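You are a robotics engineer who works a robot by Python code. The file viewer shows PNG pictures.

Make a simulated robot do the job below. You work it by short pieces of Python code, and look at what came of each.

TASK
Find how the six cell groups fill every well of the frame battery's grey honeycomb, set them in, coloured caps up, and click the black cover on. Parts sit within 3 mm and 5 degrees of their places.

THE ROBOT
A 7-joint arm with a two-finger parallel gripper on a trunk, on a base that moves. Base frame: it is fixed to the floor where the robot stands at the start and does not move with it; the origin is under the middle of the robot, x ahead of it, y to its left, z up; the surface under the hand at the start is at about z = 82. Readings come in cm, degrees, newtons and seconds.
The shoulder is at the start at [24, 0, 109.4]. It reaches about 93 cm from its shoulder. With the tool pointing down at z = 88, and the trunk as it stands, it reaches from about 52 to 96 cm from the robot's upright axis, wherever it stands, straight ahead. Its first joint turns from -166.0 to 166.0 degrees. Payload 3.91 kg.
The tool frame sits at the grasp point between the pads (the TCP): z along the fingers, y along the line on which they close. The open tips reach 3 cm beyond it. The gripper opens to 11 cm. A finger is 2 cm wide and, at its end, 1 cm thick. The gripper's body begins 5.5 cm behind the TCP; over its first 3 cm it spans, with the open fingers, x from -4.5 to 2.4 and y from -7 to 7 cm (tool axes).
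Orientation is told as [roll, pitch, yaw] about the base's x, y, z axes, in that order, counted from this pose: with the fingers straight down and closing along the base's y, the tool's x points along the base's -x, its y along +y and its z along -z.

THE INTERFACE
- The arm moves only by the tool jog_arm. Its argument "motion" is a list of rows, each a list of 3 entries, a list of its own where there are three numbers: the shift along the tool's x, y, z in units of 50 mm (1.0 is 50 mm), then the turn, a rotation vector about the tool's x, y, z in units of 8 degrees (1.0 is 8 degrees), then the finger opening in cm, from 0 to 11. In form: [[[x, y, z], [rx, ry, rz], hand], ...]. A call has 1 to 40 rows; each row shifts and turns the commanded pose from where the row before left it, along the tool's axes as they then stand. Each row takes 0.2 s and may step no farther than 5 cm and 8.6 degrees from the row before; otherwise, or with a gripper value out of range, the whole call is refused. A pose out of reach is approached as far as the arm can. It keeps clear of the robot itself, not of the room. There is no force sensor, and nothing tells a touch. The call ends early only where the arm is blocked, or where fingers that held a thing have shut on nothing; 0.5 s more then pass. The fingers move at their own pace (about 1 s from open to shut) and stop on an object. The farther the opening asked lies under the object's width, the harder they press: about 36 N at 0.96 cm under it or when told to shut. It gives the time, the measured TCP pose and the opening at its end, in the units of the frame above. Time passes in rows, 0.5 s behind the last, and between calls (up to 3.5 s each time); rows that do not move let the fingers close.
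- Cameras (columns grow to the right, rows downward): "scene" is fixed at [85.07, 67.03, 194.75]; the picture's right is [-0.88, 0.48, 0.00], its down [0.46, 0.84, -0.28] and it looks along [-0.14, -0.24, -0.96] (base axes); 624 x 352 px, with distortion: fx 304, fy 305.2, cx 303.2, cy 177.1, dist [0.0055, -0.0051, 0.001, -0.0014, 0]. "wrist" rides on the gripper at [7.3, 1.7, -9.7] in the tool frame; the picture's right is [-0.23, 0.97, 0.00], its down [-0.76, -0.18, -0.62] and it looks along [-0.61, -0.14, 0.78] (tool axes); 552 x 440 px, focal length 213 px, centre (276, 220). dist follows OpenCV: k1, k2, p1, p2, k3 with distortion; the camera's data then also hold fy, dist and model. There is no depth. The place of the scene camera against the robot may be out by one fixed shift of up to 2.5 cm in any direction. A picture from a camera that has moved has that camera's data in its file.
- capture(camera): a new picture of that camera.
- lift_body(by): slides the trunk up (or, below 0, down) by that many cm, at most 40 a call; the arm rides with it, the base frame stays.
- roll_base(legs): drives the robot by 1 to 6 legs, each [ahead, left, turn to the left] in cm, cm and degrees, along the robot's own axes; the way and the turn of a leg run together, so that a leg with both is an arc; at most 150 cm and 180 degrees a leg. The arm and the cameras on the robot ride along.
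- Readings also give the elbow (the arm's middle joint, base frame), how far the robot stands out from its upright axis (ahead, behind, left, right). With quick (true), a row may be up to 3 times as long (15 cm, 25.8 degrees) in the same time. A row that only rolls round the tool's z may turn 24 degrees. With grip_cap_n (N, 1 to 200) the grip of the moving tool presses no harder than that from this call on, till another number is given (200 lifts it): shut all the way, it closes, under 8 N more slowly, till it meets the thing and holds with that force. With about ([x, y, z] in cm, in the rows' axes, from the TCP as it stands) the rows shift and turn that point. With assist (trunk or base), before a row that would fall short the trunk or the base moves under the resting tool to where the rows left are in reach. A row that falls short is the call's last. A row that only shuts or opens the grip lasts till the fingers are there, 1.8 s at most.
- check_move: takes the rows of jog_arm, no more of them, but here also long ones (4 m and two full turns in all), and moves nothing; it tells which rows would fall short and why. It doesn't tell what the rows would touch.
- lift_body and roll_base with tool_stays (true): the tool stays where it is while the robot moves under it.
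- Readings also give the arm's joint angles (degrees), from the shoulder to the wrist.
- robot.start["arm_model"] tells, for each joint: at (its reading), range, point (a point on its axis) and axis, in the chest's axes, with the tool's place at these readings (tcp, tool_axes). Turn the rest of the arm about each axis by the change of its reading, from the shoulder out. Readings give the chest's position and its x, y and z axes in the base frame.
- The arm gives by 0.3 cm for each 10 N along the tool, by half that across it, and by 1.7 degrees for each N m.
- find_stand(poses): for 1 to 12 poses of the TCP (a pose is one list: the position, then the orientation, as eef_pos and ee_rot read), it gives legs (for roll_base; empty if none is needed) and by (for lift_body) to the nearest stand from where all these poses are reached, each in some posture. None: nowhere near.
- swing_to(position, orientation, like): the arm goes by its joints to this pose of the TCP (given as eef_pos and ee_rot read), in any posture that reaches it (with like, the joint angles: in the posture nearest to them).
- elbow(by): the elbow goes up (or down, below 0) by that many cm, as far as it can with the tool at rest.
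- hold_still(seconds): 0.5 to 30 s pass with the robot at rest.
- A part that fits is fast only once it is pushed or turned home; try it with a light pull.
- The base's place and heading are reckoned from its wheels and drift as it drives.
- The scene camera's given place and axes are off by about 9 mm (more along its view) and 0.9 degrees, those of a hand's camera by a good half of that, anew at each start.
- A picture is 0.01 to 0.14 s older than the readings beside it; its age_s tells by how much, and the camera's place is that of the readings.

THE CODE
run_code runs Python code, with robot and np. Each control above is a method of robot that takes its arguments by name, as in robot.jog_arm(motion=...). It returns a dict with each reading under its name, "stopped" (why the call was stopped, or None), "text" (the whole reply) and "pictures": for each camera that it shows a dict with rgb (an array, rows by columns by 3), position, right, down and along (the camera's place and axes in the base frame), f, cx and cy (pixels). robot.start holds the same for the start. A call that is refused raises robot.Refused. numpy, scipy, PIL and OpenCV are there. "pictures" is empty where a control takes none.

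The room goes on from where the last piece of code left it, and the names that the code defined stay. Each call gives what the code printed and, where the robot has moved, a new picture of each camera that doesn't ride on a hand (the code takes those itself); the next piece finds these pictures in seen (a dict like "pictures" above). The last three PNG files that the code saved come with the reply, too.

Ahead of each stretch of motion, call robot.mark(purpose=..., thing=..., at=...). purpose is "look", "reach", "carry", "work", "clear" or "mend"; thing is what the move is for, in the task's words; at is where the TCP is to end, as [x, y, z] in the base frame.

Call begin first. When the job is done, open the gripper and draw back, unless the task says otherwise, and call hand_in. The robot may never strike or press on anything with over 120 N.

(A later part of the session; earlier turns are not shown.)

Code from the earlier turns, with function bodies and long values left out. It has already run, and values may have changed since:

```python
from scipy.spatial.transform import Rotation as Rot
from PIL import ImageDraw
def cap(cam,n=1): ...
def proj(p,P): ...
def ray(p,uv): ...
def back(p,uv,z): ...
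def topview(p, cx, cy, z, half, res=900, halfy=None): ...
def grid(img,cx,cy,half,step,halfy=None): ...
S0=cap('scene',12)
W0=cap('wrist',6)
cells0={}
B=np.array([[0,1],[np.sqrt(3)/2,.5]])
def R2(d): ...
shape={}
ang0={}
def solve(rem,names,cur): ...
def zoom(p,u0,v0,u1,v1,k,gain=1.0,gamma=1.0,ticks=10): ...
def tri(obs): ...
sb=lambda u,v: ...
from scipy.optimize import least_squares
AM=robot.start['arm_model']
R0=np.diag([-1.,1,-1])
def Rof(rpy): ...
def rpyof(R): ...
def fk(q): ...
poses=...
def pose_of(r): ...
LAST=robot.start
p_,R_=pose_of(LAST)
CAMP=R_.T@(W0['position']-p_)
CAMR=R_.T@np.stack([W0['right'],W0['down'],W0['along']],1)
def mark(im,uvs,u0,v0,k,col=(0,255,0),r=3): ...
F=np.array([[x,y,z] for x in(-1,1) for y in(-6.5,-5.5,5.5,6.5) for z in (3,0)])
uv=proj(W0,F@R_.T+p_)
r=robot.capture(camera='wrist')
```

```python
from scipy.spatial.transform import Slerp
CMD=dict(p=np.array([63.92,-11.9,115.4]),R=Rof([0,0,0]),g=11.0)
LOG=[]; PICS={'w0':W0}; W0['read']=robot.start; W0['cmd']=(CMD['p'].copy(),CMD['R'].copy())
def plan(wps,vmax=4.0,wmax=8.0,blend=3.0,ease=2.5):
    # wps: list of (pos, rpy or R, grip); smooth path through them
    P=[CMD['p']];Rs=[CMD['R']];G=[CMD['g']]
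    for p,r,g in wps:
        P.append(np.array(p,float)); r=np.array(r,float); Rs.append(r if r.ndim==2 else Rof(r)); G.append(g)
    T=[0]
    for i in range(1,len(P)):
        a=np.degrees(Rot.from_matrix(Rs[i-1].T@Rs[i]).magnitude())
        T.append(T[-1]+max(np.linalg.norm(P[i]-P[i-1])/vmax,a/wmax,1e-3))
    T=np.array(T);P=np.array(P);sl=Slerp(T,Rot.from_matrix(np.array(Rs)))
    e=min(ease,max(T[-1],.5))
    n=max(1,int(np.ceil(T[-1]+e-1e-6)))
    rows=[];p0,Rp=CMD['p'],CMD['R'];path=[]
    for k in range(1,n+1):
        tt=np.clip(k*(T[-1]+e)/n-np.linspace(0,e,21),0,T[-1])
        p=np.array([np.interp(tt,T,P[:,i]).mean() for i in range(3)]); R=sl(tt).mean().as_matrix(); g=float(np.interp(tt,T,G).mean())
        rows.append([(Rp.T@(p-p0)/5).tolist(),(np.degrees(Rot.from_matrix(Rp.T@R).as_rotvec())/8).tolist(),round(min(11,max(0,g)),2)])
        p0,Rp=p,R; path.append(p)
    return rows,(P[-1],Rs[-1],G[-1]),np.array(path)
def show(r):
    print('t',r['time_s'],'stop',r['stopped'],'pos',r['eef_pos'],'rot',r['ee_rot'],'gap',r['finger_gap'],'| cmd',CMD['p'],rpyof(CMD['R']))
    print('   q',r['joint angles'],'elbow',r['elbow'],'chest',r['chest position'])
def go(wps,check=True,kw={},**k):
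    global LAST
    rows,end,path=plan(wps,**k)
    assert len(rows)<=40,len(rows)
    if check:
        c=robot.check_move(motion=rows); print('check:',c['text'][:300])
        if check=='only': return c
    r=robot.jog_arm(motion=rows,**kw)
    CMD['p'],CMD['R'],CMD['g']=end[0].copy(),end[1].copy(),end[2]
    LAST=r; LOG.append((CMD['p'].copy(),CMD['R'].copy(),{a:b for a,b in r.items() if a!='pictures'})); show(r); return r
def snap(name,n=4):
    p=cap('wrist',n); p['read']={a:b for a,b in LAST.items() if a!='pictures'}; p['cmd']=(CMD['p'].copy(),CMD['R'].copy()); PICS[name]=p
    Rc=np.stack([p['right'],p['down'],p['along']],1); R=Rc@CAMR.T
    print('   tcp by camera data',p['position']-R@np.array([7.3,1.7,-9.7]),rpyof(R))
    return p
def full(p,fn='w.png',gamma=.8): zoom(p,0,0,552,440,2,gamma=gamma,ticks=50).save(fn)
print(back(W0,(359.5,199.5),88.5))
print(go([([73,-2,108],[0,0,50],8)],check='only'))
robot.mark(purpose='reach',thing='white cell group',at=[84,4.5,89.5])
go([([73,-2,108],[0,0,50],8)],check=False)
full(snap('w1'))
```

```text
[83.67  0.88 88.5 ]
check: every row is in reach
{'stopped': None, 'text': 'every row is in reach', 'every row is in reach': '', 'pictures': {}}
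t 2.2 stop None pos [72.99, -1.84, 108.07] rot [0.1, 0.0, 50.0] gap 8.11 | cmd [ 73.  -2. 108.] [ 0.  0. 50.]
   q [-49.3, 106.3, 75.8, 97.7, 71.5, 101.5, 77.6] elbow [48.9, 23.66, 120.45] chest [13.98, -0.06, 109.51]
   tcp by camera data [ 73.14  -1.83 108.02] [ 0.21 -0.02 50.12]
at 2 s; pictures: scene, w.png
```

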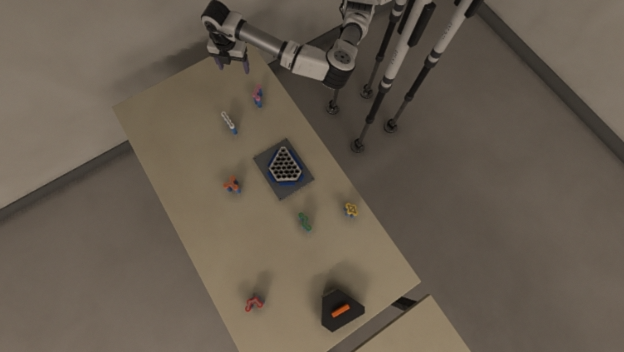

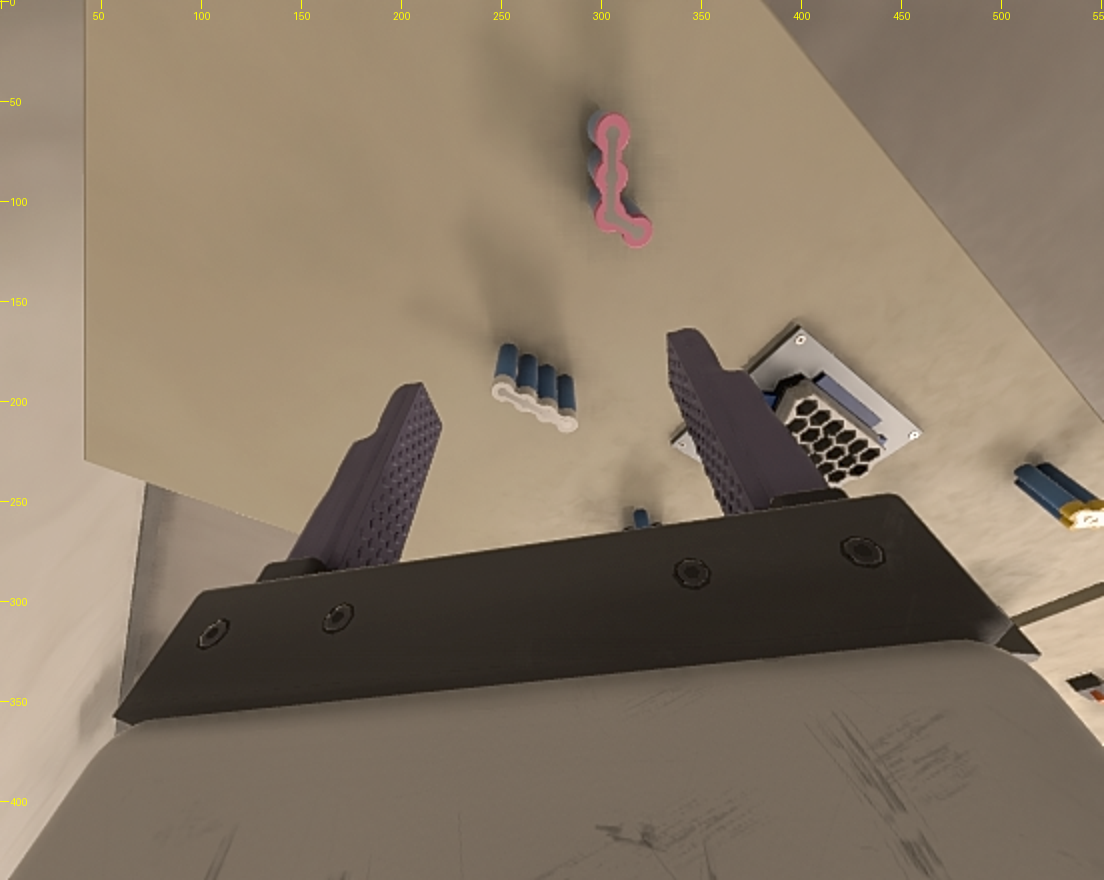

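```python
W1=PICS['w1']
zoom(W1,235,162,300,222,14).save('a.png')
zoom(W1,280,48,340,130,11).save('b.png')
zoom(W1,325,155,470,250,8).save('c.png')
```

```text
at 2 s; pictures: a.png, b.png, c.png
```

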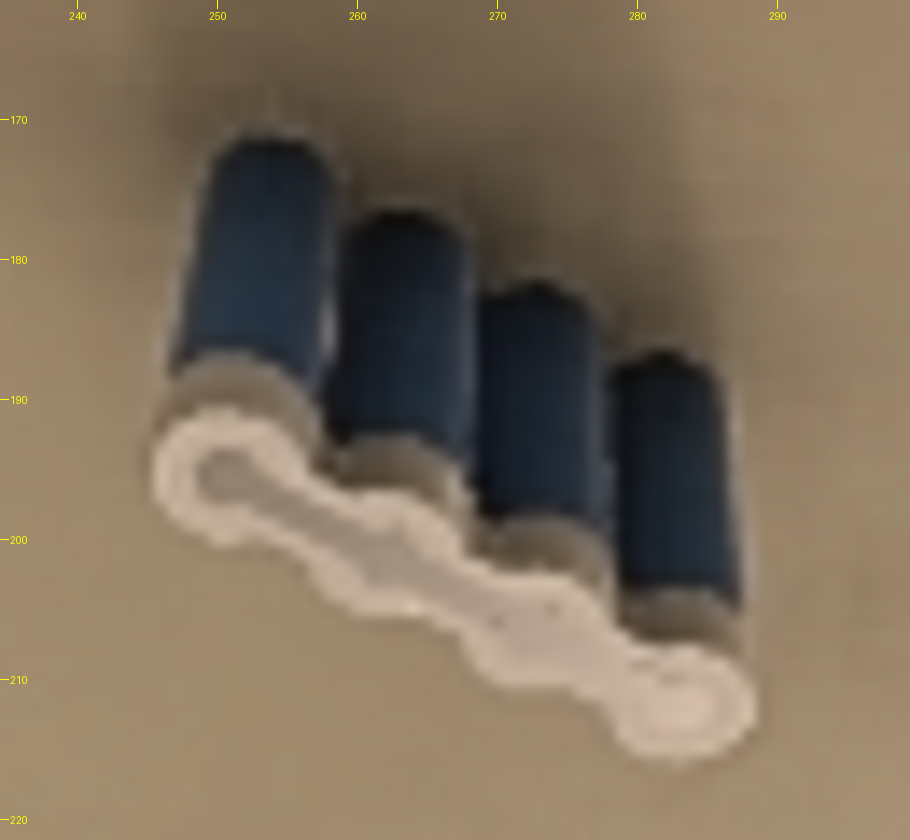

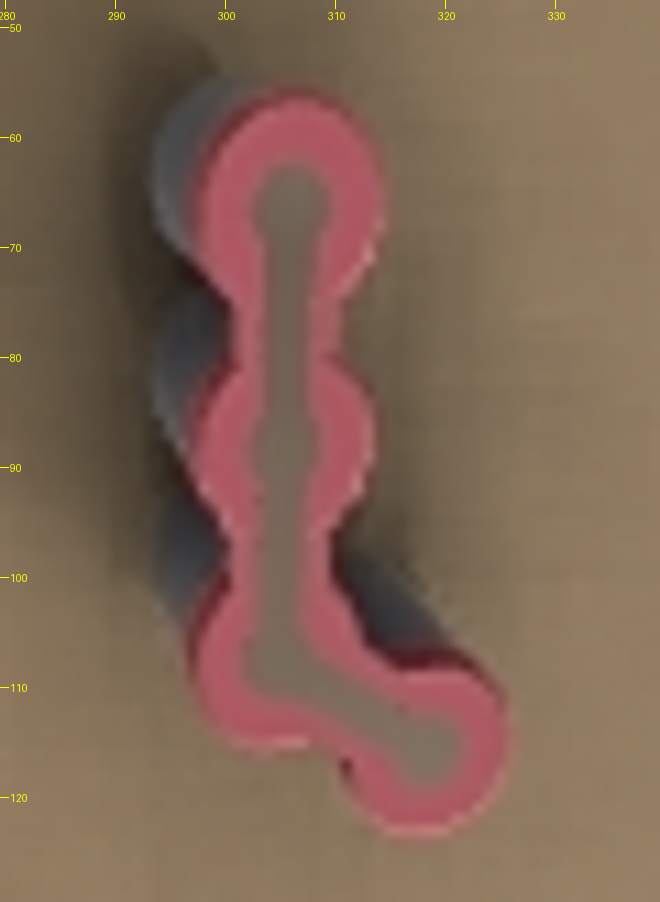

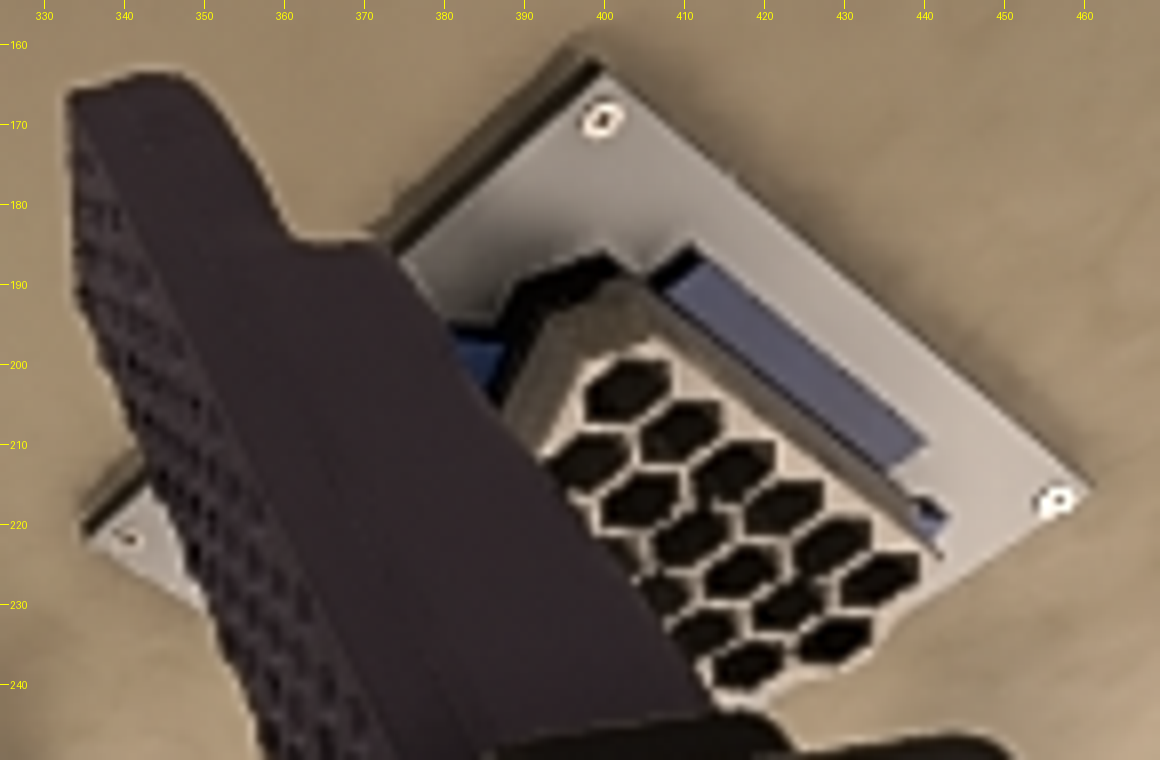

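```python
PAR={};PRI={};OBS=[]
def addpar(n,v,s): PAR[n]=np.array(v,float).ravel().copy(); PRI[n]=(np.array(v,float).ravel().copy(),np.broadcast_to(np.array(s,float),PAR[n].shape).copy())
addpar('mount',[0]*6,[.35]*3+[.4]*3); addpar('scene',[0]*6,[1.5]*3+[.7]*3)
addpar('pitch',2.1,.2); addpar('ztop',88.5,2); addpar('ztab',82,2); addpar('zh',85,2); addpar('frame',[70.6,25.5,3.7],[5,5,10]); addpar('fing',[.95,3,0],[.1,.06,.05])
addpar('zs',82.4,2)
for n,v in dict(s0=(67.3,21.3),s1=(82,22.2),s2=(66,41),s3=(81,42)).items(): addpar(n,v,5)
for n in shape: addpar(n,[*cells0[n][0],ang0[n]],[5,5,20])
def rv(d): return Rot.from_rotvec(np.radians(d)).as_matrix()
def regpic(name,s=(.06,.08)):
    p=PICS[name]; Rc=np.stack([p['right'],p['down'],p['along']],1); R=Rot.from_matrix(Rc@CAMR.T).as_matrix()
    p1=p['position']-R@np.array([7.3,1.7,-9.7]); p2,R2_=pose_of(p['read'])
    p['tcp']=((p1+p2+p['cmd'][0])/3,Rot.from_matrix(np.array([R,R2_])).mean().as_matrix())
    addpar('P'+name,[0]*6,[s[0]]*3+[s[1]]*3)
def tcpof(name,Q=None):
    Q=Q or PAR; p,R=PICS[name]['tcp']; d=Q['P'+name]; return p+d[:3],rv(d[3:])@R
def camof(name,Q=None):
    Q=Q or PAR
    if name[0]=='S':
        p=PICS[name]; d=Q['scene']; Rr=rv(d[3:]); c=dict(p); c['position']=p['position']+d[:3]
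        for k in('right','down','along'): c[k]=Rr@p[k]
        return c
    p,R=tcpof(name,Q); m=Q['mount']; Rc=R@rv(m[3:])@CAMR
    return dict(position=p+R@(np.array([7.3,1.7,-9.7])+m[:3]),right=Rc[:,0],down=Rc[:,1],along=Rc[:,2],f=213.2,cx=275.5,cy=219.5,rgb=PICS[name]['rgb'])
def wellxy(ij,Q=None,fr='frame'):
    Q=Q or PAR; return Q[fr][:2]+np.array(ij,float)@B@R2(Q[fr][2]).T*Q['pitch'][0]
def cellxy(n,Q=None,key=None):
    Q=Q or PAR; k=key or n; return Q[k][:2]+shape[n]@B@R2(Q[k][2]).T*Q['pitch'][0]
def wz(xy,z): xy=np.asarray(xy,float); return np.concatenate([xy,np.full(xy.shape[:-1]+(1,),float(np.ravel(z)[0]))],-1)
def ob(pic,tag,fn,uv,s=.4): OBS.append((pic,tag,fn,np.array(uv,float).reshape(-1,2),s))
def ob_w(pic,ij,uv,s=.4,fr='frame'): ob(pic,'wells',lambda Q:wz(wellxy(ij,Q,fr),Q['zh']),uv,s)
def ob_c(pic,n,idx,uv,s=.4,z='ztop',key=None): ob(pic,n+z,lambda Q:wz(cellxy(n,Q,key)[idx],Q[z]),uv,s)
def ob_s(pic,n,uv,s=.4): ob(pic,n,lambda Q:wz(Q[n][None],Q['zs']),uv,s)
def ob_f(pic,gap,sx,sy,uv,s=.6):
    def fn(Q):
        p,R=tcpof(pic,Q); f=Q['fing']; return (p+R@np.array([sx*f[0],sy*(gap/2+f[2]),f[1]]))[None]
    ob(pic,'fing',fn,uv,s)
def BA(verbose=True,only=None):
    names=[n for n in PAR if only is None or n in only]; sz=[len(PAR[n]) for n in names]; off=np.cumsum([0]+sz)
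    def un(x): Q=dict(PAR); Q.update({n:x[off[i]:off[i+1]] for i,n in enumerate(names)}); return Q
    def res(x):
        Q=un(x); cams={}; out=[(Q[n]-PRI[n][0])/PRI[n][1] for n in names]
        for pic,tag,fn,uv,s in OBS:
            if pic not in cams: cams[pic]=camof(pic,Q)
            out.append(((proj(cams[pic],fn(Q))-uv)/s).ravel())
        return np.concatenate(out)
    r=least_squares(res,np.concatenate([PAR[n] for n in names]),method='lm',max_nfev=6000,xtol=1e-6,ftol=1e-6)
    PAR.update({k:v.copy() for k,v in un(r.x).items()}); sd=np.sqrt(np.diag(np.linalg.inv(r.jac.T@r.jac)))
    global SD; SD={n:sd[off[i]:off[i+1]] for i,n in enumerate(names)}
    print('cost',2*r.cost,'n',len(r.fun)-len(r.x))
    if verbose:
        for n in names:
            if verbose is True or n in verbose: print(n,PAR[n].round(3).tolist(),'+-',SD[n].round(2).tolist())
    for pic,tag,fn,uv,s in OBS:
        e=proj(camof(pic),fn(PAR))-uv
        if np.abs(e).max()>2.5*s: print('  big',pic,tag,np.abs(e).max().round(2))
PICS['S0']=S0
regpic('w0');regpic('w1')
for n in shape: ob_c('S0',n,[0,1,2,3],proj(S0,wz(cells0[n],88.5)),.5)
sw={(0,0):(535,287),(0,1):(502,347),(1,0):(572,346),(0,2):(467,410),(2,0):(613,404),(0,3):(430,472),(3,0):(652,462),(0,4):(394,533),(4,0):(692,521),(1,4):(433,594),(5,0):(731,581),(2,4):(472,654),(3,3):(546,651),(4,2):(621,647),(5,1):(696,644),(2,2):(545,527)}
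ob_w('S0',list(sw),[sb(*v) for v in sw.values()],.3)
for n,v in dict(s0=(580,140),s1=(143,400),s2=(941,680),s3=(496,960)).items(): ob_s('S0',n,sb(*v),.6)
ob_w('w0',[(0,0),(1,0),(2,0),(0,1),(0,2),(0,3),(0,4)],[(509,92.2),(523.6,88.2),(538.8,83.8),(511.8,102),(514.5,111.4),(517,120.3),(519.7,129)],.5)
ob_s('w0','s0',(474.5,72));ob_s('w0','s1',(454,154.7))
ob_c('w0','pink',[0,1,2,3],[(364.3,123),(351.3,128.3),(342.8,120.4),(333.8,111.8)])
ob_c('w0','white',[3],[(359.5,199.5)],.6)
ob_c('w0','orange',[0,1,2,3],[(488.5,213.3),(499.7,208.9),(483.5,221.2),(482.7,209.8)],.7)
ob_c('w1','white',[3,2,1,0],[(250.8,195.4),(262,200.9),(272.8,206.3),(283.1,211.5)])
ob_c('w1','white',[3,0],[(253.8,175),(281.8,189.9)],.8,'ztab')
ob_c('w1','pink',[3,2,1,0],[(306,66),(305.2,87.8),(304.4,107.6),(318,115.4)])
ob_s('w1','s0',(399.8,169.3));ob_s('w1','s1',(340.6,221.7));ob_s('w1','s2',(456.7,216.8))
ob_w('w1',[(0,0),(1,0),(2,0),(3,0),(4,0),(5,0),(1,1),(5,1),(4,2)],[(402.8,203.3),(409.5,208.3),(416,213),(422.2,217.8),(428.3,222.3),(434.3,226.6),(404.3,217),(428.7,234.4),(417.8,237.5)],.5)
ob_f('w0',11,1,-1,(190.5,194.7));ob_f('w0',11,-1,-1,(202.5,215.3));ob_f('w0',11,1,1,(356.6,161.6))
ob_f('w1',8.03,1,1,(332.6,166))
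BA()
print(cellxy('white').mean(0))
```

```text
cost 36.00832879830557 n 176
mount [0.046, 0.058, 0.186, -0.32, -0.231, -0.717] +- [0.08, 0.06, 0.12, 0.17, 0.18, 0.2]
scene [-0.565, 0.556, 1.728, -0.301, 0.067, -0.497] +- [0.92, 0.89, 0.78, 0.4, 0.45, 0.25]
pitch [2.038] +- [0.02]
ztop [88.764] +- [0.31]
ztab [81.777] +- [0.43]
zh [85.66] +- [0.32]
frame [70.062, 25.432, 3.25] +- [0.14, 0.26, 0.32]
fing [0.928, 2.998, 0.045] +- [0.03, 0.06, 0.04]
zs [82.978] +- [0.36]
s0 [66.596, 21.117] +- [0.14, 0.24]
s1 [80.985, 21.956] +- [0.2, 0.26]
s2 [65.44, 40.186] +- [0.2, 0.4]
s3 [79.958, 41.112] +- [0.31, 0.44]
pink [68.794, 1.92, 10.345] +- [0.1, 0.1, 0.51]
white [83.033, 7.794, 5.862] +- [0.19, 0.15, 0.82]
orange [93.318, 28.615, 21.294] +- [0.26, 0.31, 1.89]
green [76.504, 56.817, 20.855] +- [0.29, 0.5, 2.48]
yellow [59.415, 60.259, -16.537] +- [0.31, 0.52, 3.56]
red [106.696, 69.666, 19.922] +- [0.43, 0.63, 2.42]
Pw0 [-0.01, 0.043, -0.018, 0.013, -0.001, -0.035] +- [0.06, 0.05, 0.06, 0.08, 0.08, 0.07]
Pw1 [0.012, -0.043, 0.014, 0.006, -0.002, 0.053] +- [0.06, 0.05, 0.06, 0.08, 0.08, 0.07]
[83.35  4.75]
at 2 s; pictures: none, as the robot has not moved
```

```python
robot.mark(purpose='reach',thing='white cell group',at=[83.35,4.75,89.8])
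go([([83.35,4.75,98],[0,0,95.7],4.5),([83.35,4.75,94.5],[0,0,95.7],4.5)])
W2=snap('w2'); full(W2); zoom(W2,215,105,335,235,8,gamma=.8).save('a.png')
```

```text
check: every row is in reach
t 4.6 stop None pos [83.26, 4.92, 94.5] rot [0.2, 0.2, 95.7] gap 4.66 | cmd [83.35  4.75 94.5 ] [ 0.   0.  95.7]
   q [-44.8, 97.9, 91.2, 79.7, 81.7, 90.2, 49.4] elbow [51.83, 22.82, 114.36] chest [13.98, -0.06, 109.51]
   tcp by camera data [83.24  4.85 94.36] [ 0.23  0.26 95.71]
at 5 s; pictures: scene, w.png, a.png
```

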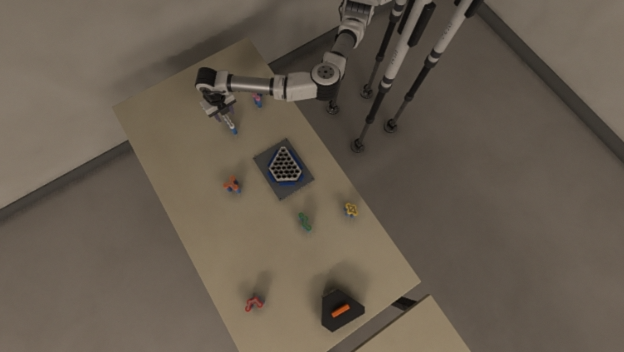

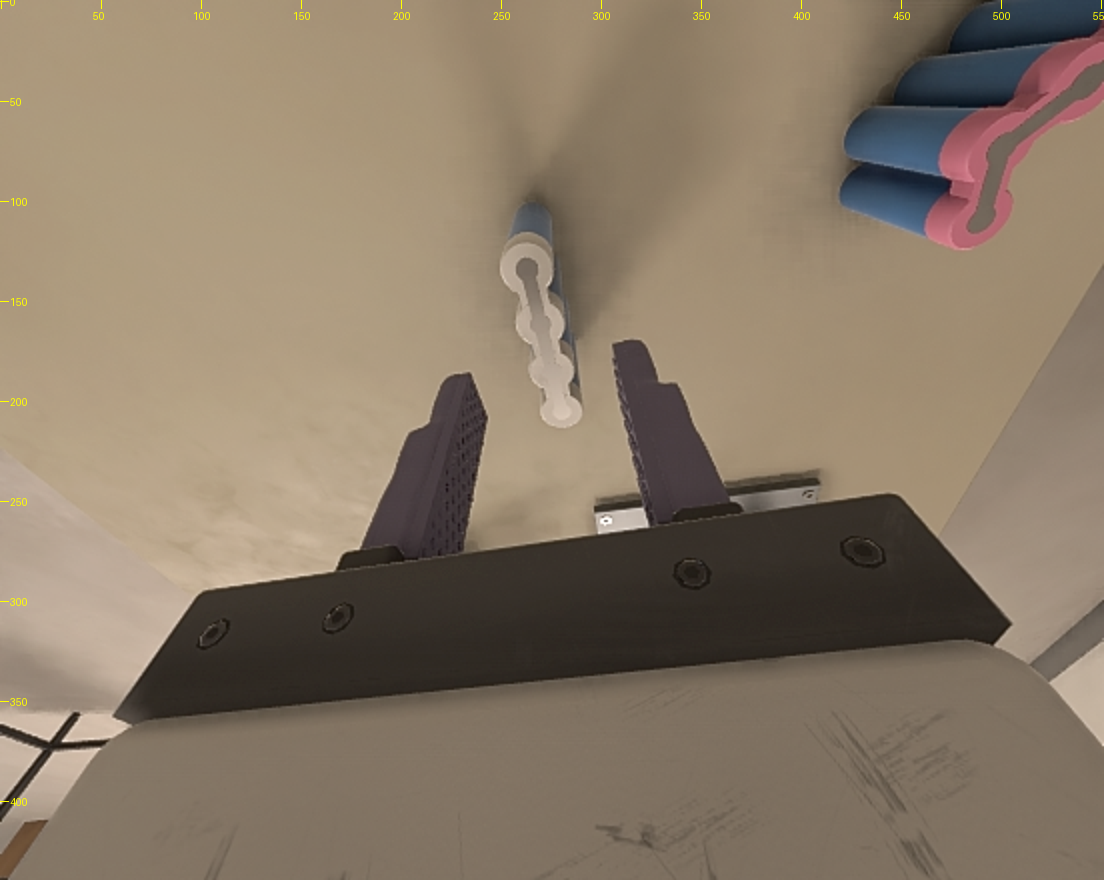

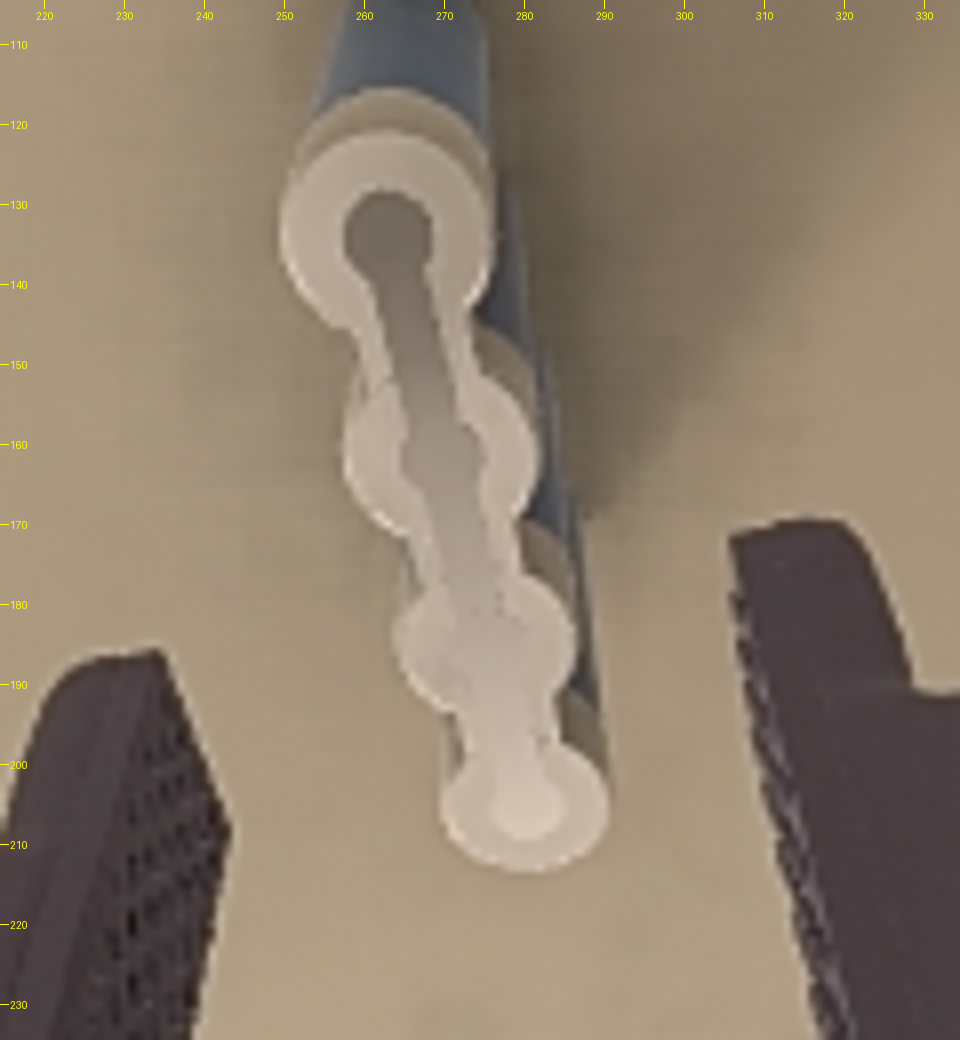

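```python
regpic('w2')
ob_c('w2','white',[3,2,1,0],[(262.8,134.2),(269.5,161.9),(275.1,185.3),(280.1,205.3)])
ob_f('w2',4.58,1,-1,(234.3,185.6));ob_f('w2',4.58,-1,-1,(243.6,208));ob_f('w2',4.58,1,1,(305.4,171.3))
zoom(W2,290,225,420,275,9).save('a.png'); zoom(W2,410,0,552,135,8).save('b.png')
```

```text
at 5 s; pictures: a.png, b.png
```

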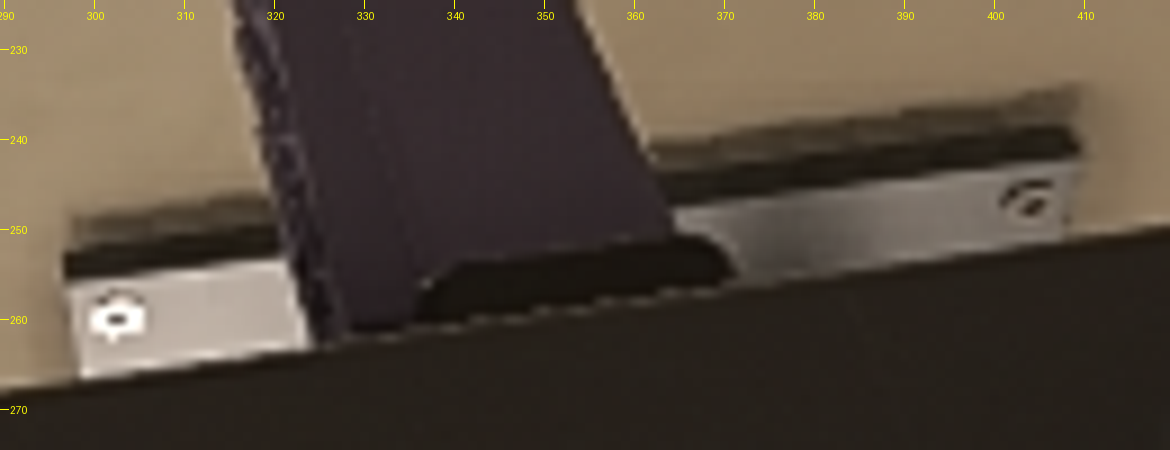

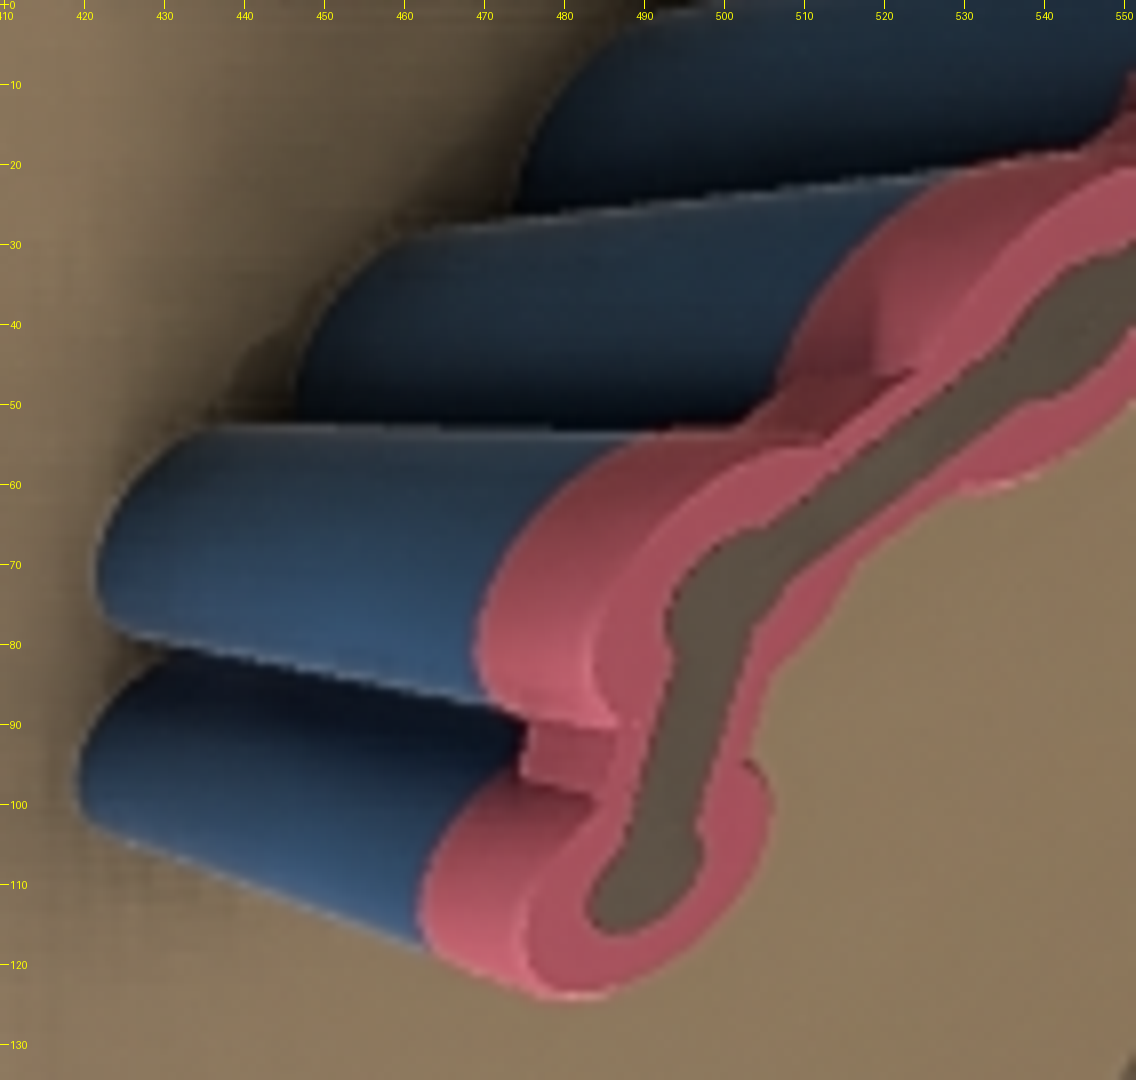

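```python
ob_s('w2','s1',(302.5,260));ob_s('w2','s0',(404.2,247.2))
ob_c('w2','pink',[0,1,2],[(490,108.8),(501.2,73.7),(544.6,40.3)],.6)
BA()
def circ(c,r,z,n=48,a0=0,a1=360):
    t=np.radians(np.linspace(a0,a1,n)); return np.stack([c[0]+r*np.cos(t),c[1]+r*np.sin(t),np.full(n,z)],1)
def line(im,uvs,u0,v0,k,col=(0,255,0)):
    ImageDraw.Draw(im).line([((u-u0+.5)*k,(v-v0+.5)*k) for u,v in uvs],fill=col); return im
c2=camof('w2'); zt=PAR['ztop'][0]
for n,(u0,v0,u1,v1),fn in[('pink',(410,0,552,135),'a.png'),('white',(225,92,325,222),'b.png')]:
    im=zoom(W2,u0,v0,u1,v1,8,gamma=.8)
    for c in cellxy(n):
        line(im,proj(c2,circ(c,.92,zt-.03)),u0,v0,8);line(im,proj(c2,circ(c,.92,zt-1.03)),u0,v0,8,(255,255,0));line(im,proj(c2,circ(c,.9,zt-6.53)),u0,v0,8,(255,0,0))
    im.save(fn)
print(cellxy('white').mean(0),tcpof('w2')[0])
```

```text
cost 45.2188924982781 n 200
mount [0.138, 0.074, 0.12, -0.307, -0.392, -0.79] +- [0.06, 0.04, 0.1, 0.12, 0.13, 0.17]
scene [-0.639, 0.601, 1.708, -0.369, 0.076, -0.468] +- [0.9, 0.77, 0.61, 0.39, 0.44, 0.22]
pitch [2.031] +- [0.01]
ztop [88.99] +- [0.13]
ztab [82.041] +- [0.27]
zh [85.861] +- [0.16]
frame [70.023, 25.413, 3.313] +- [0.09, 0.13, 0.3]
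fing [0.948, 3.001, 0.085] +- [0.02, 0.06, 0.03]
zs [83.152] +- [0.17]
s0 [66.581, 21.105] +- [0.09, 0.12]
s1 [80.962, 21.999] +- [0.09, 0.13]
s2 [65.397, 40.178] +- [0.15, 0.21]
s3 [79.887, 41.059] +- [0.27, 0.3]
pink [68.758, 1.915, 10.361] +- [0.06, 0.06, 0.44]
white [82.984, 7.786, 5.487] +- [0.06, 0.08, 0.39]
orange [93.233, 28.625, 21.38] +- [0.13, 0.17, 1.89]
green [76.437, 56.75, 20.879] +- [0.24, 0.26, 2.48]
yellow [59.383, 60.178, -16.519] +- [0.26, 0.28, 3.57]
red [106.551, 69.59, 19.957] +- [0.29, 0.34, 2.42]
Pw0 [-0.005, 0.048, -0.009, 0.034, 0.0, -0.039] +- [0.05, 0.05, 0.05, 0.07, 0.08, 0.07]
Pw1 [0.01, -0.017, 0.018, -0.003, -0.01, 0.026] +- [0.05, 0.04, 0.05, 0.07, 0.07, 0.06]
Pw2 [-0.002, -0.031, -0.013, 0.008, -0.004, 0.04] +- [0.05, 0.05, 0.05, 0.08, 0.08, 0.07]
[83.28  4.75] [83.28  4.81 94.44]
at 5 s; pictures: a.png, b.png
```

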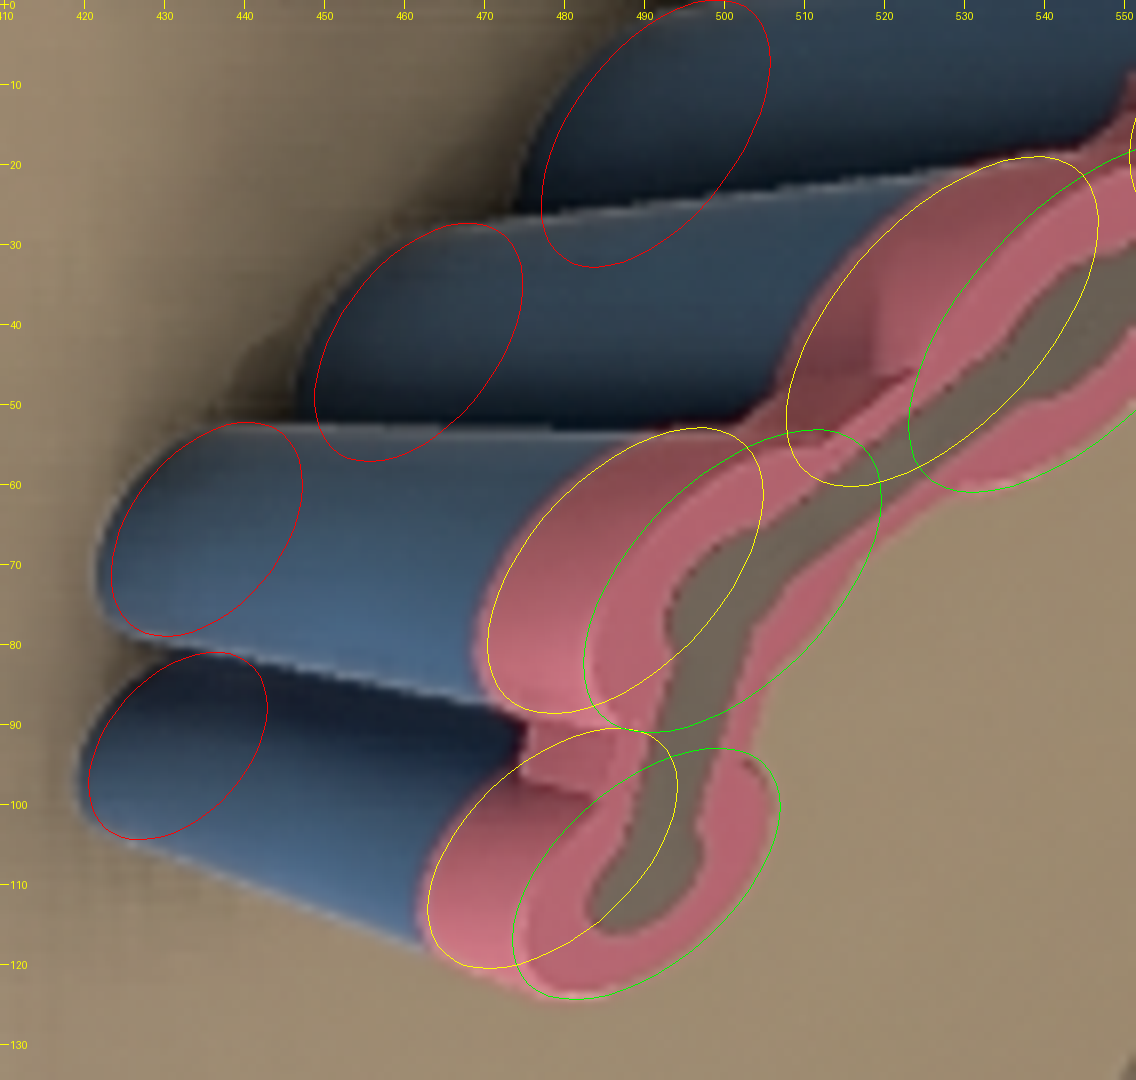

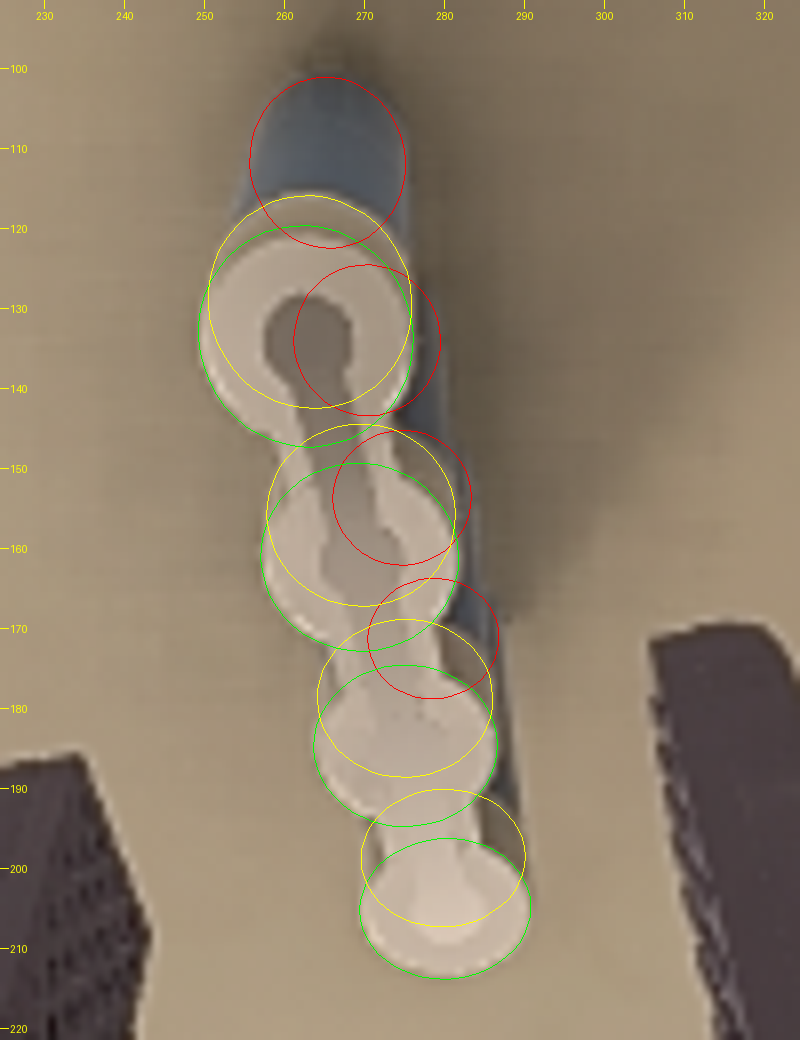

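```python
from scipy.ndimage import map_coordinates, gaussian_filter1d
addpar('dim',[.9,.87,1.2],[.05,.05,.2])  # cell radius, top radius, cap height
EOBS={}
def loc(n,Q): 
    c=shape[n]@B*Q['pitch'][0]; return c
def gpose(n,Q,key):
    # pose of group: origin at top of cell 0; z up
    v=Q[key]
    if len(v)==3: return np.array([v[0],v[1],Q['ztop'][0]]),rv([0,0,v[2]])
    if len(v)==4: return np.array([v[0],v[1],v[3]]),rv([0,0,v[2]])
def hpose(n,Q,key,pic):
    # held: pose of the top centroid in the yaw-aligned hand frame (z up)
    v=Q[key]; p,R=tcpof(pic,Q); H=R@R0.T; Rg=H@rv([v[3],v[4],0])@rv([0,0,v[5]])
    return p+H@v[:3]-Rg@wz(loc(n,Q).mean(0),0),Rg
def anypose(n,Q,key,pic): return hpose(n,Q,key,pic) if len(Q[key])==6 else gpose(n,Q,key)
def hit_cyl(o,P,c,r,z0,z1):
    d=P-o; oc=o[:2]-c; a=(d[:,:2]**2).sum(1); b=d[:,:2]@oc; cc=oc@oc-r*r; disc=b*b-a*cc
    s=np.sqrt(np.maximum(disc,0)); t0=(-b-s)/a; t1=(-b+s)/a
    ta=(z1-o[2])/d[:,2]; tb=(z0-o[2])/d[:,2]
    lo=np.maximum(t0,np.minimum(ta,tb)); hi=np.minimum(t1,np.maximum(ta,tb))
    return (disc>0)&(lo<hi)&(lo<1)&(hi>0)
def hit_box(o,P,lo,hi):
    d=P-o; t0=(np.array(lo)-o)/d; t1=(np.array(hi)-o)/d
    a=np.minimum(t0,t1).max(1); b=np.maximum(t0,t1).min(1); return (a<b)&(a<1)&(b>0)
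def hand_hides(pic,P,m=.15):
    p,R=tcpof(pic); c=camof(pic); o=R.T@(c['position']-p); X=(P-p)@R; g=PICS[pic]['read']['finger_gap']/2+.05
    h=np.zeros(len(P),bool)
    for s in(-1,1):
        for t,z in((1.0,3),(1.6,.6),(2.6,-1.5)):
            y=sorted([s*(g-m),s*(g+t+m)]); h|=hit_box(o,X,[-1.05-m,y[0],-6],[1.05+m,y[1],z+m])
    uv=proj(c,P); h|=(uv[:,1]>np.interp(uv[:,0],[0,55,100,445,520,552],[400,350,286,238,320,400]))|(uv[:,0]<4)|(uv[:,0]>547)|(uv[:,1]<4)
    return h
def group_hides(n,key,pic,P,m=.12,skip=None):
    p,R=anypose(n,PAR,key,pic); o=R.T@(camof(pic)['position']-p); X=(P-p)@R; c=loc(n,PAR); H=PAR['ztop'][0]-PAR['ztab'][0]
    h=np.zeros(len(P),bool)
    for i in range(4):
        hh=hit_cyl(o,X,c[i],.9+m,-H,0+m)
        h|=hh if skip is None else hh&(skip!=i)
        for j in range(i):
            if np.linalg.norm(c[i]-c[j])<2.3: h|=hit_cyl(o,X,(c[i]+c[j])/2,.6+m,-1.2,m)
    return h
def find_edges(rgb,uv,nr,rng=2.5,mode='rgb',thr=6):
    s=np.arange(-rng-1,rng+1.01,.25); tg=np.stack([-nr[:,1],nr[:,0]],1)
    pts=uv[:,None,None]+s[None,:,None,None]*nr[:,None,None]+np.array([-.8,0,.8])[None,None,:,None]*tg[:,None,None]
    pr=np.stack([map_coordinates(rgb[...,k].astype(float),[pts[...,1],pts[...,0]],order=1,mode='nearest').mean(2) for k in range(3)],-1)
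    L=pr.mean(-1,keepdims=True); pr=np.concatenate([L*.7,(pr-L)*2],-1)
    g=np.linalg.norm(gaussian_filter1d(pr,2.4,axis=1,order=1),axis=-1)*4
    i=g[:,4:-4].argmax(1)+4; k=np.arange(len(uv)); a,b,c=g[k,i-1],g[k,i],g[k,i+1]
    off=s[i]+.25*np.clip(.5*(a-c)/(a-2*b+c-1e-9),-1,1); ok=(b>=a)&(b>=c)&(b>thr)
    return uv+off[:,None]*nr,ok
def edges_group(pic,n,key=None,rng=2.5,s=.6,others=(),zmin=None):
    key=key or n; p,R=anypose(n,PAR,key,pic); cam=camof(pic); o=R.T@(cam['position']-p); c=loc(n,PAR)
    I=[];A=[];K=[];Fz=[]
    for i in range(4):
        d=o[:2]-c[i]; a0=np.arctan2(d[1],d[0]); h=np.arccos(min(1,.9/np.linalg.norm(d)))
        for a in np.radians(np.arange(0,360,15)): I+=[i];A+=[a];K+=[0];Fz+=[0]
        for a in a0+np.linspace(-h*.85,h*.85,11): I+=[i,i];A+=[a,a];K+=[1,2];Fz+=[0,1]
        for sg in(-1,1):
            for f in np.linspace(.22,.96,12): I+=[i];A+=[a0+sg*h];K+=[3];Fz+=[f]
    I,A,K,Fz=map(np.array,(I,A,K,Fz))
    def mk(I,A,K,Fz):
        def fn(Q):
            p,R=anypose(n,Q,key,pic); d=Q['dim']; r=np.where(K==0,d[1],d[0]); H=Q['ztop'][0]-Q['ztab'][0]
            xy=loc(n,Q)[I]+r[:,None]*np.stack([np.cos(A),np.sin(A)],1); z=np.where(K==0,-.04,np.where(K==1,-d[2],-Fz*H))
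            return np.c_[xy,z]@R.T+p
        return fn
    P=mk(I,A,K,Fz)(PAR); P2=mk(I,A+.01*(K!=3),K,Fz+.01*(K==3))(PAR)
    uv=proj(cam,P); t=proj(cam,P2)-uv; t/=np.linalg.norm(t,axis=1)[:,None]; nr=np.stack([t[:,1],-t[:,0]],1)
    vis=~(hand_hides(pic,P)|group_hides(n,key,pic,P,skip=I))
    for m,k in others: vis&=~group_hides(m,k,pic,P)
    if zmin: vis&=P[:,2]>zmin
    e,ok=find_edges(cam['rgb'],uv,nr,rng); ok&=vis
    EOBS[(pic,key)]=(pic,mk(I[ok],A[ok],K[ok],Fz[ok]),e[ok],nr[ok],s); return ok.sum()
def BA(verbose=True,only=None,pics=None,quiet=False):
    names=[n for n in PAR if only is None or n in only]; sz=[len(PAR[n]) for n in names]; off=np.cumsum([0]+sz)
    O=[o for o in OBS if pics is None or o[0] in pics]; E=[o for o in EOBS.values() if pics is None or o[0] in pics]
    def un(x): Q=dict(PAR); Q.update({n:x[off[i]:off[i+1]] for i,n in enumerate(names)}); return Q
    def res(x):
        Q=un(x); cams={}; out=[(Q[n]-PRI[n][0])/PRI[n][1] for n in names]
        for pic,tag,fn,uv,s in O:
            if pic not in cams: cams[pic]=camof(pic,Q)
            out.append(((proj(cams[pic],fn(Q))-uv)/s).ravel())
        for pic,fn,uv,nr,s in E:
            if pic not in cams: cams[pic]=camof(pic,Q)
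            e=((proj(cams[pic],fn(Q))-uv)*nr).sum(1); out.append(np.sign(e)*.7*np.sqrt(np.log1p((e/.7)**2))/s)
        return np.concatenate(out)
    x=np.concatenate([PAR[n] for n in names]); r=res(x)
    for it in range(12):
        J=np.stack([(res(x+1e-4*np.eye(len(x))[i])-r)/1e-4 for i in range(len(x))],1)
        dx=-np.linalg.solve(J.T@J,J.T@r); c0=r@r
        for a in(1,.5,.25,.1):
            r2=res(x+a*dx)
            if r2@r2<c0: x=x+a*dx; r=r2; break
        if c0-r@r<.02: break
    PAR.update({k:v.copy() for k,v in un(x).items()}); sd=np.sqrt(np.diag(np.linalg.inv(J.T@J)))
    global SD; SD={n:sd[off[i]:off[i+1]] for i,n in enumerate(names)}
    if quiet: return
    print('cost %.1f'%(r@r),'n',len(r)-len(x))
    if verbose:
        for n in names:
            if verbose is True or n in verbose: print(n,PAR[n].round(3).tolist(),'+-',SD[n].round(2).tolist())
    for pic,tag,fn,uv,s in O:
        e=proj(camof(pic),fn(PAR))-uv
        if np.abs(e).max()>3*s: print('  big',pic,tag,np.abs(e).max().round(2))
def overlay(pic,keys,fn='a.png',gamma=.75,pad=12,size=1000):
    c=camof(pic); E=[EOBS[(pic,k)] for k in keys]; uv=np.concatenate([e[2] for e in E])
    u0,v0=np.maximum(uv.min(0).astype(int)-pad,0); u1,v1=np.minimum(uv.max(0).astype(int)+pad,[552,440]); k=int(max(2,size//max(u1-u0,v1-v0)))
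    im=zoom(c,int(u0),int(v0),int(u1),int(v1),k,gamma=gamma)
    for e in E: mark(im,e[2],u0,v0,k,(255,0,0),1.5); mark(im,proj(c,e[1](PAR)),u0,v0,k,(0,255,0),1.2)
    im.save(fn)
import time
for it in range(2):
    for pic,n in[('w0','pink'),('w1','pink'),('w1','white'),('w2','pink'),('w2','white')]: edges_group(pic,n,rng=2 if it==0 else 1.5)
    t=time.time();BA(quiet=it==0);print(time.time()-t)
overlay('w2',['white']);overlay('w2',['pink'],'b.png')
print(cellxy('white').mean(0),tcpof('w2')[0])
```

```text
0.4052133560180664
cost 355.7 n 990
mount [0.107, 0.073, 0.098, -0.324, -0.251, -0.768] +- [0.05, 0.04, 0.1, 0.08, 0.08, 0.16]
scene [-0.911, 0.505, 1.7, -0.323, -0.037, -0.451] +- [0.89, 0.76, 0.59, 0.39, 0.44, 0.21]
pitch [2.025] +- [0.01]
ztop [88.983] +- [0.13]
ztab [82.191] +- [0.14]
zh [85.822] +- [0.15]
frame [69.984, 25.43, 3.266] +- [0.09, 0.12, 0.29]
fing [0.946, 3.002, 0.087] +- [0.02, 0.06, 0.03]
zs [83.056] +- [0.16]
s0 [66.541, 21.163] +- [0.08, 0.11]
s1 [80.951, 22.035] +- [0.09, 0.12]
s2 [65.351, 40.212] +- [0.14, 0.2]
s3 [79.844, 41.036] +- [0.26, 0.29]
pink [68.734, 1.932, 10.51] +- [0.05, 0.05, 0.21]
white [82.976, 7.788, 5.435] +- [0.06, 0.07, 0.2]
orange [93.166, 28.582, 21.337] +- [0.13, 0.15, 1.9]
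green [76.382, 56.731, 20.897] +- [0.24, 0.24, 2.49]
yellow [59.339, 60.158, -16.501] +- [0.26, 0.26, 3.57]
red [106.491, 69.584, 19.984] +- [0.29, 0.32, 2.43]
Pw0 [-0.002, 0.06, -0.008, 0.011, 0.012, -0.047] +- [0.05, 0.05, 0.05, 0.07, 0.07, 0.06]
Pw1 [0.015, -0.033, 0.029, 0.014, 0.028, 0.032] +- [0.04, 0.04, 0.05, 0.07, 0.07, 0.06]
Pw2 [-0.004, -0.021, -0.024, 0.026, -0.014, 0.039] +- [0.05, 0.05, 0.05, 0.07, 0.07, 0.06]
dim [0.907, 0.899, 1.186] +- [0.01, 0.01, 0.02]
0.2440328598022461
[83.26  4.76] [83.28  4.82 94.43]
at 5 s; pictures: a.png, b.png
```

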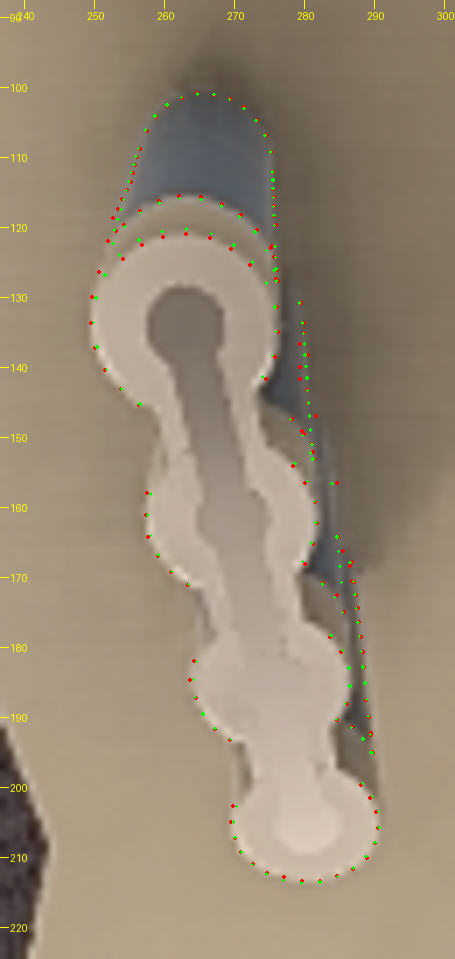

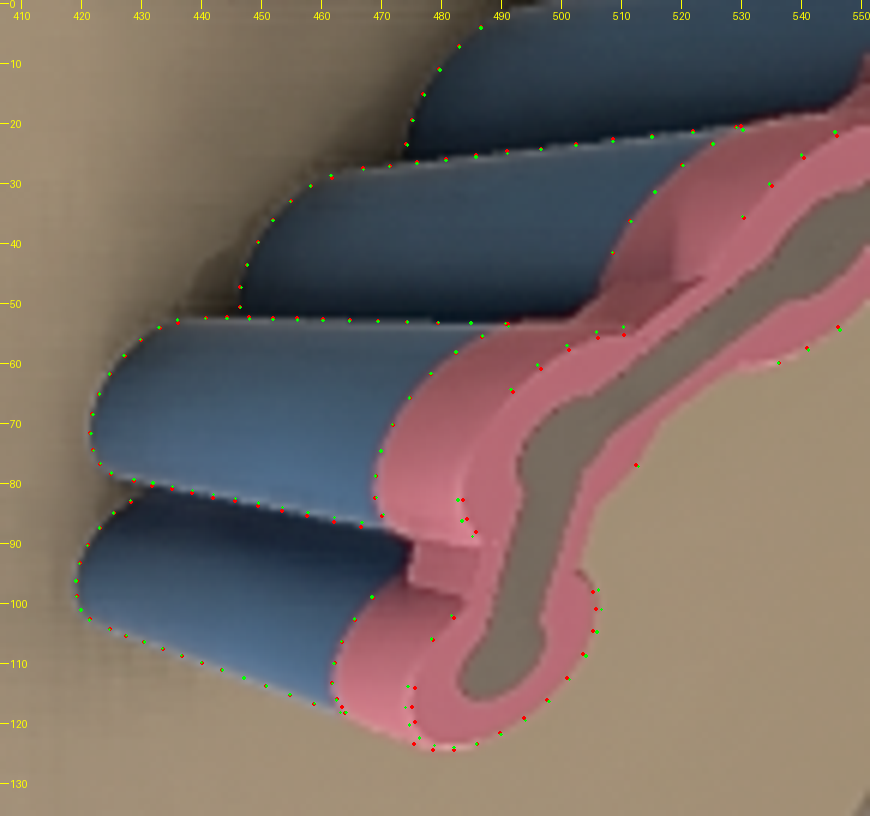

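```python
def grip(g,n=1,**kw):
    global LAST
    r=robot.jog_arm(motion=[[[0,0,0],[0,0,0],g]]*n,**kw); CMD['g']=g; LAST=r; show(r); return r
def go(wps,check=True,kw={},pre=[],post=[],**k):
    global LAST
    g0=CMD['g']
    if pre: CMD['g']=pre[-1]
    rows,end,path=plan(wps,**k); CMD['g']=g0
    rows=[[[0,0,0],[0,0,0],g] for g in pre]+rows+[[[0,0,0],[0,0,0],g] for g in post]
    assert len(rows)<=40,len(rows)
    if check:
        c=robot.check_move(motion=rows)
        if check=='only': print(len(rows),c['text']); return
        assert c['text'].startswith('every row is in reach'),c['text']
    r=robot.jog_arm(motion=rows,**kw)
    CMD['p'],CMD['R'],CMD['g']=end[0].copy(),end[1].copy(),(post[-1] if post else end[2])
    LAST=r; LOG.append((CMD['p'].copy(),CMD['R'].copy(),{a:b for a,b in r.items() if a!='pictures'})); show(r); return r
robot.mark(purpose='reach',thing='white cell group',at=[83.33,4.69,90.05])
go([([83.33,4.69,90.05],[0,0,95.45],3.4)],vmax=2,post=[0],kw=dict(grip_cap_n=25))
W3=snap('w3'); zoom(W3,225,110,345,270,6,gamma=.8).save('a.png')
```

```text
t 7.5 stop None pos [83.15, 4.75, 90.15] rot [0.0, 0.0, 95.4] gap 1.82 | cmd [83.33  4.69 90.05] [ 0.    0.   95.45]
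   q [-44.7, 94.9, 94.1, 80.6, 84.5, 86.8, 49.1] elbow [52.04, 22.85, 112.4] chest [13.98, -0.06, 109.51]
   tcp by camera data [83.29  4.68 90.08] [ 0.12 -0.05 95.39]
at 8 s; pictures: scene, a.png
```

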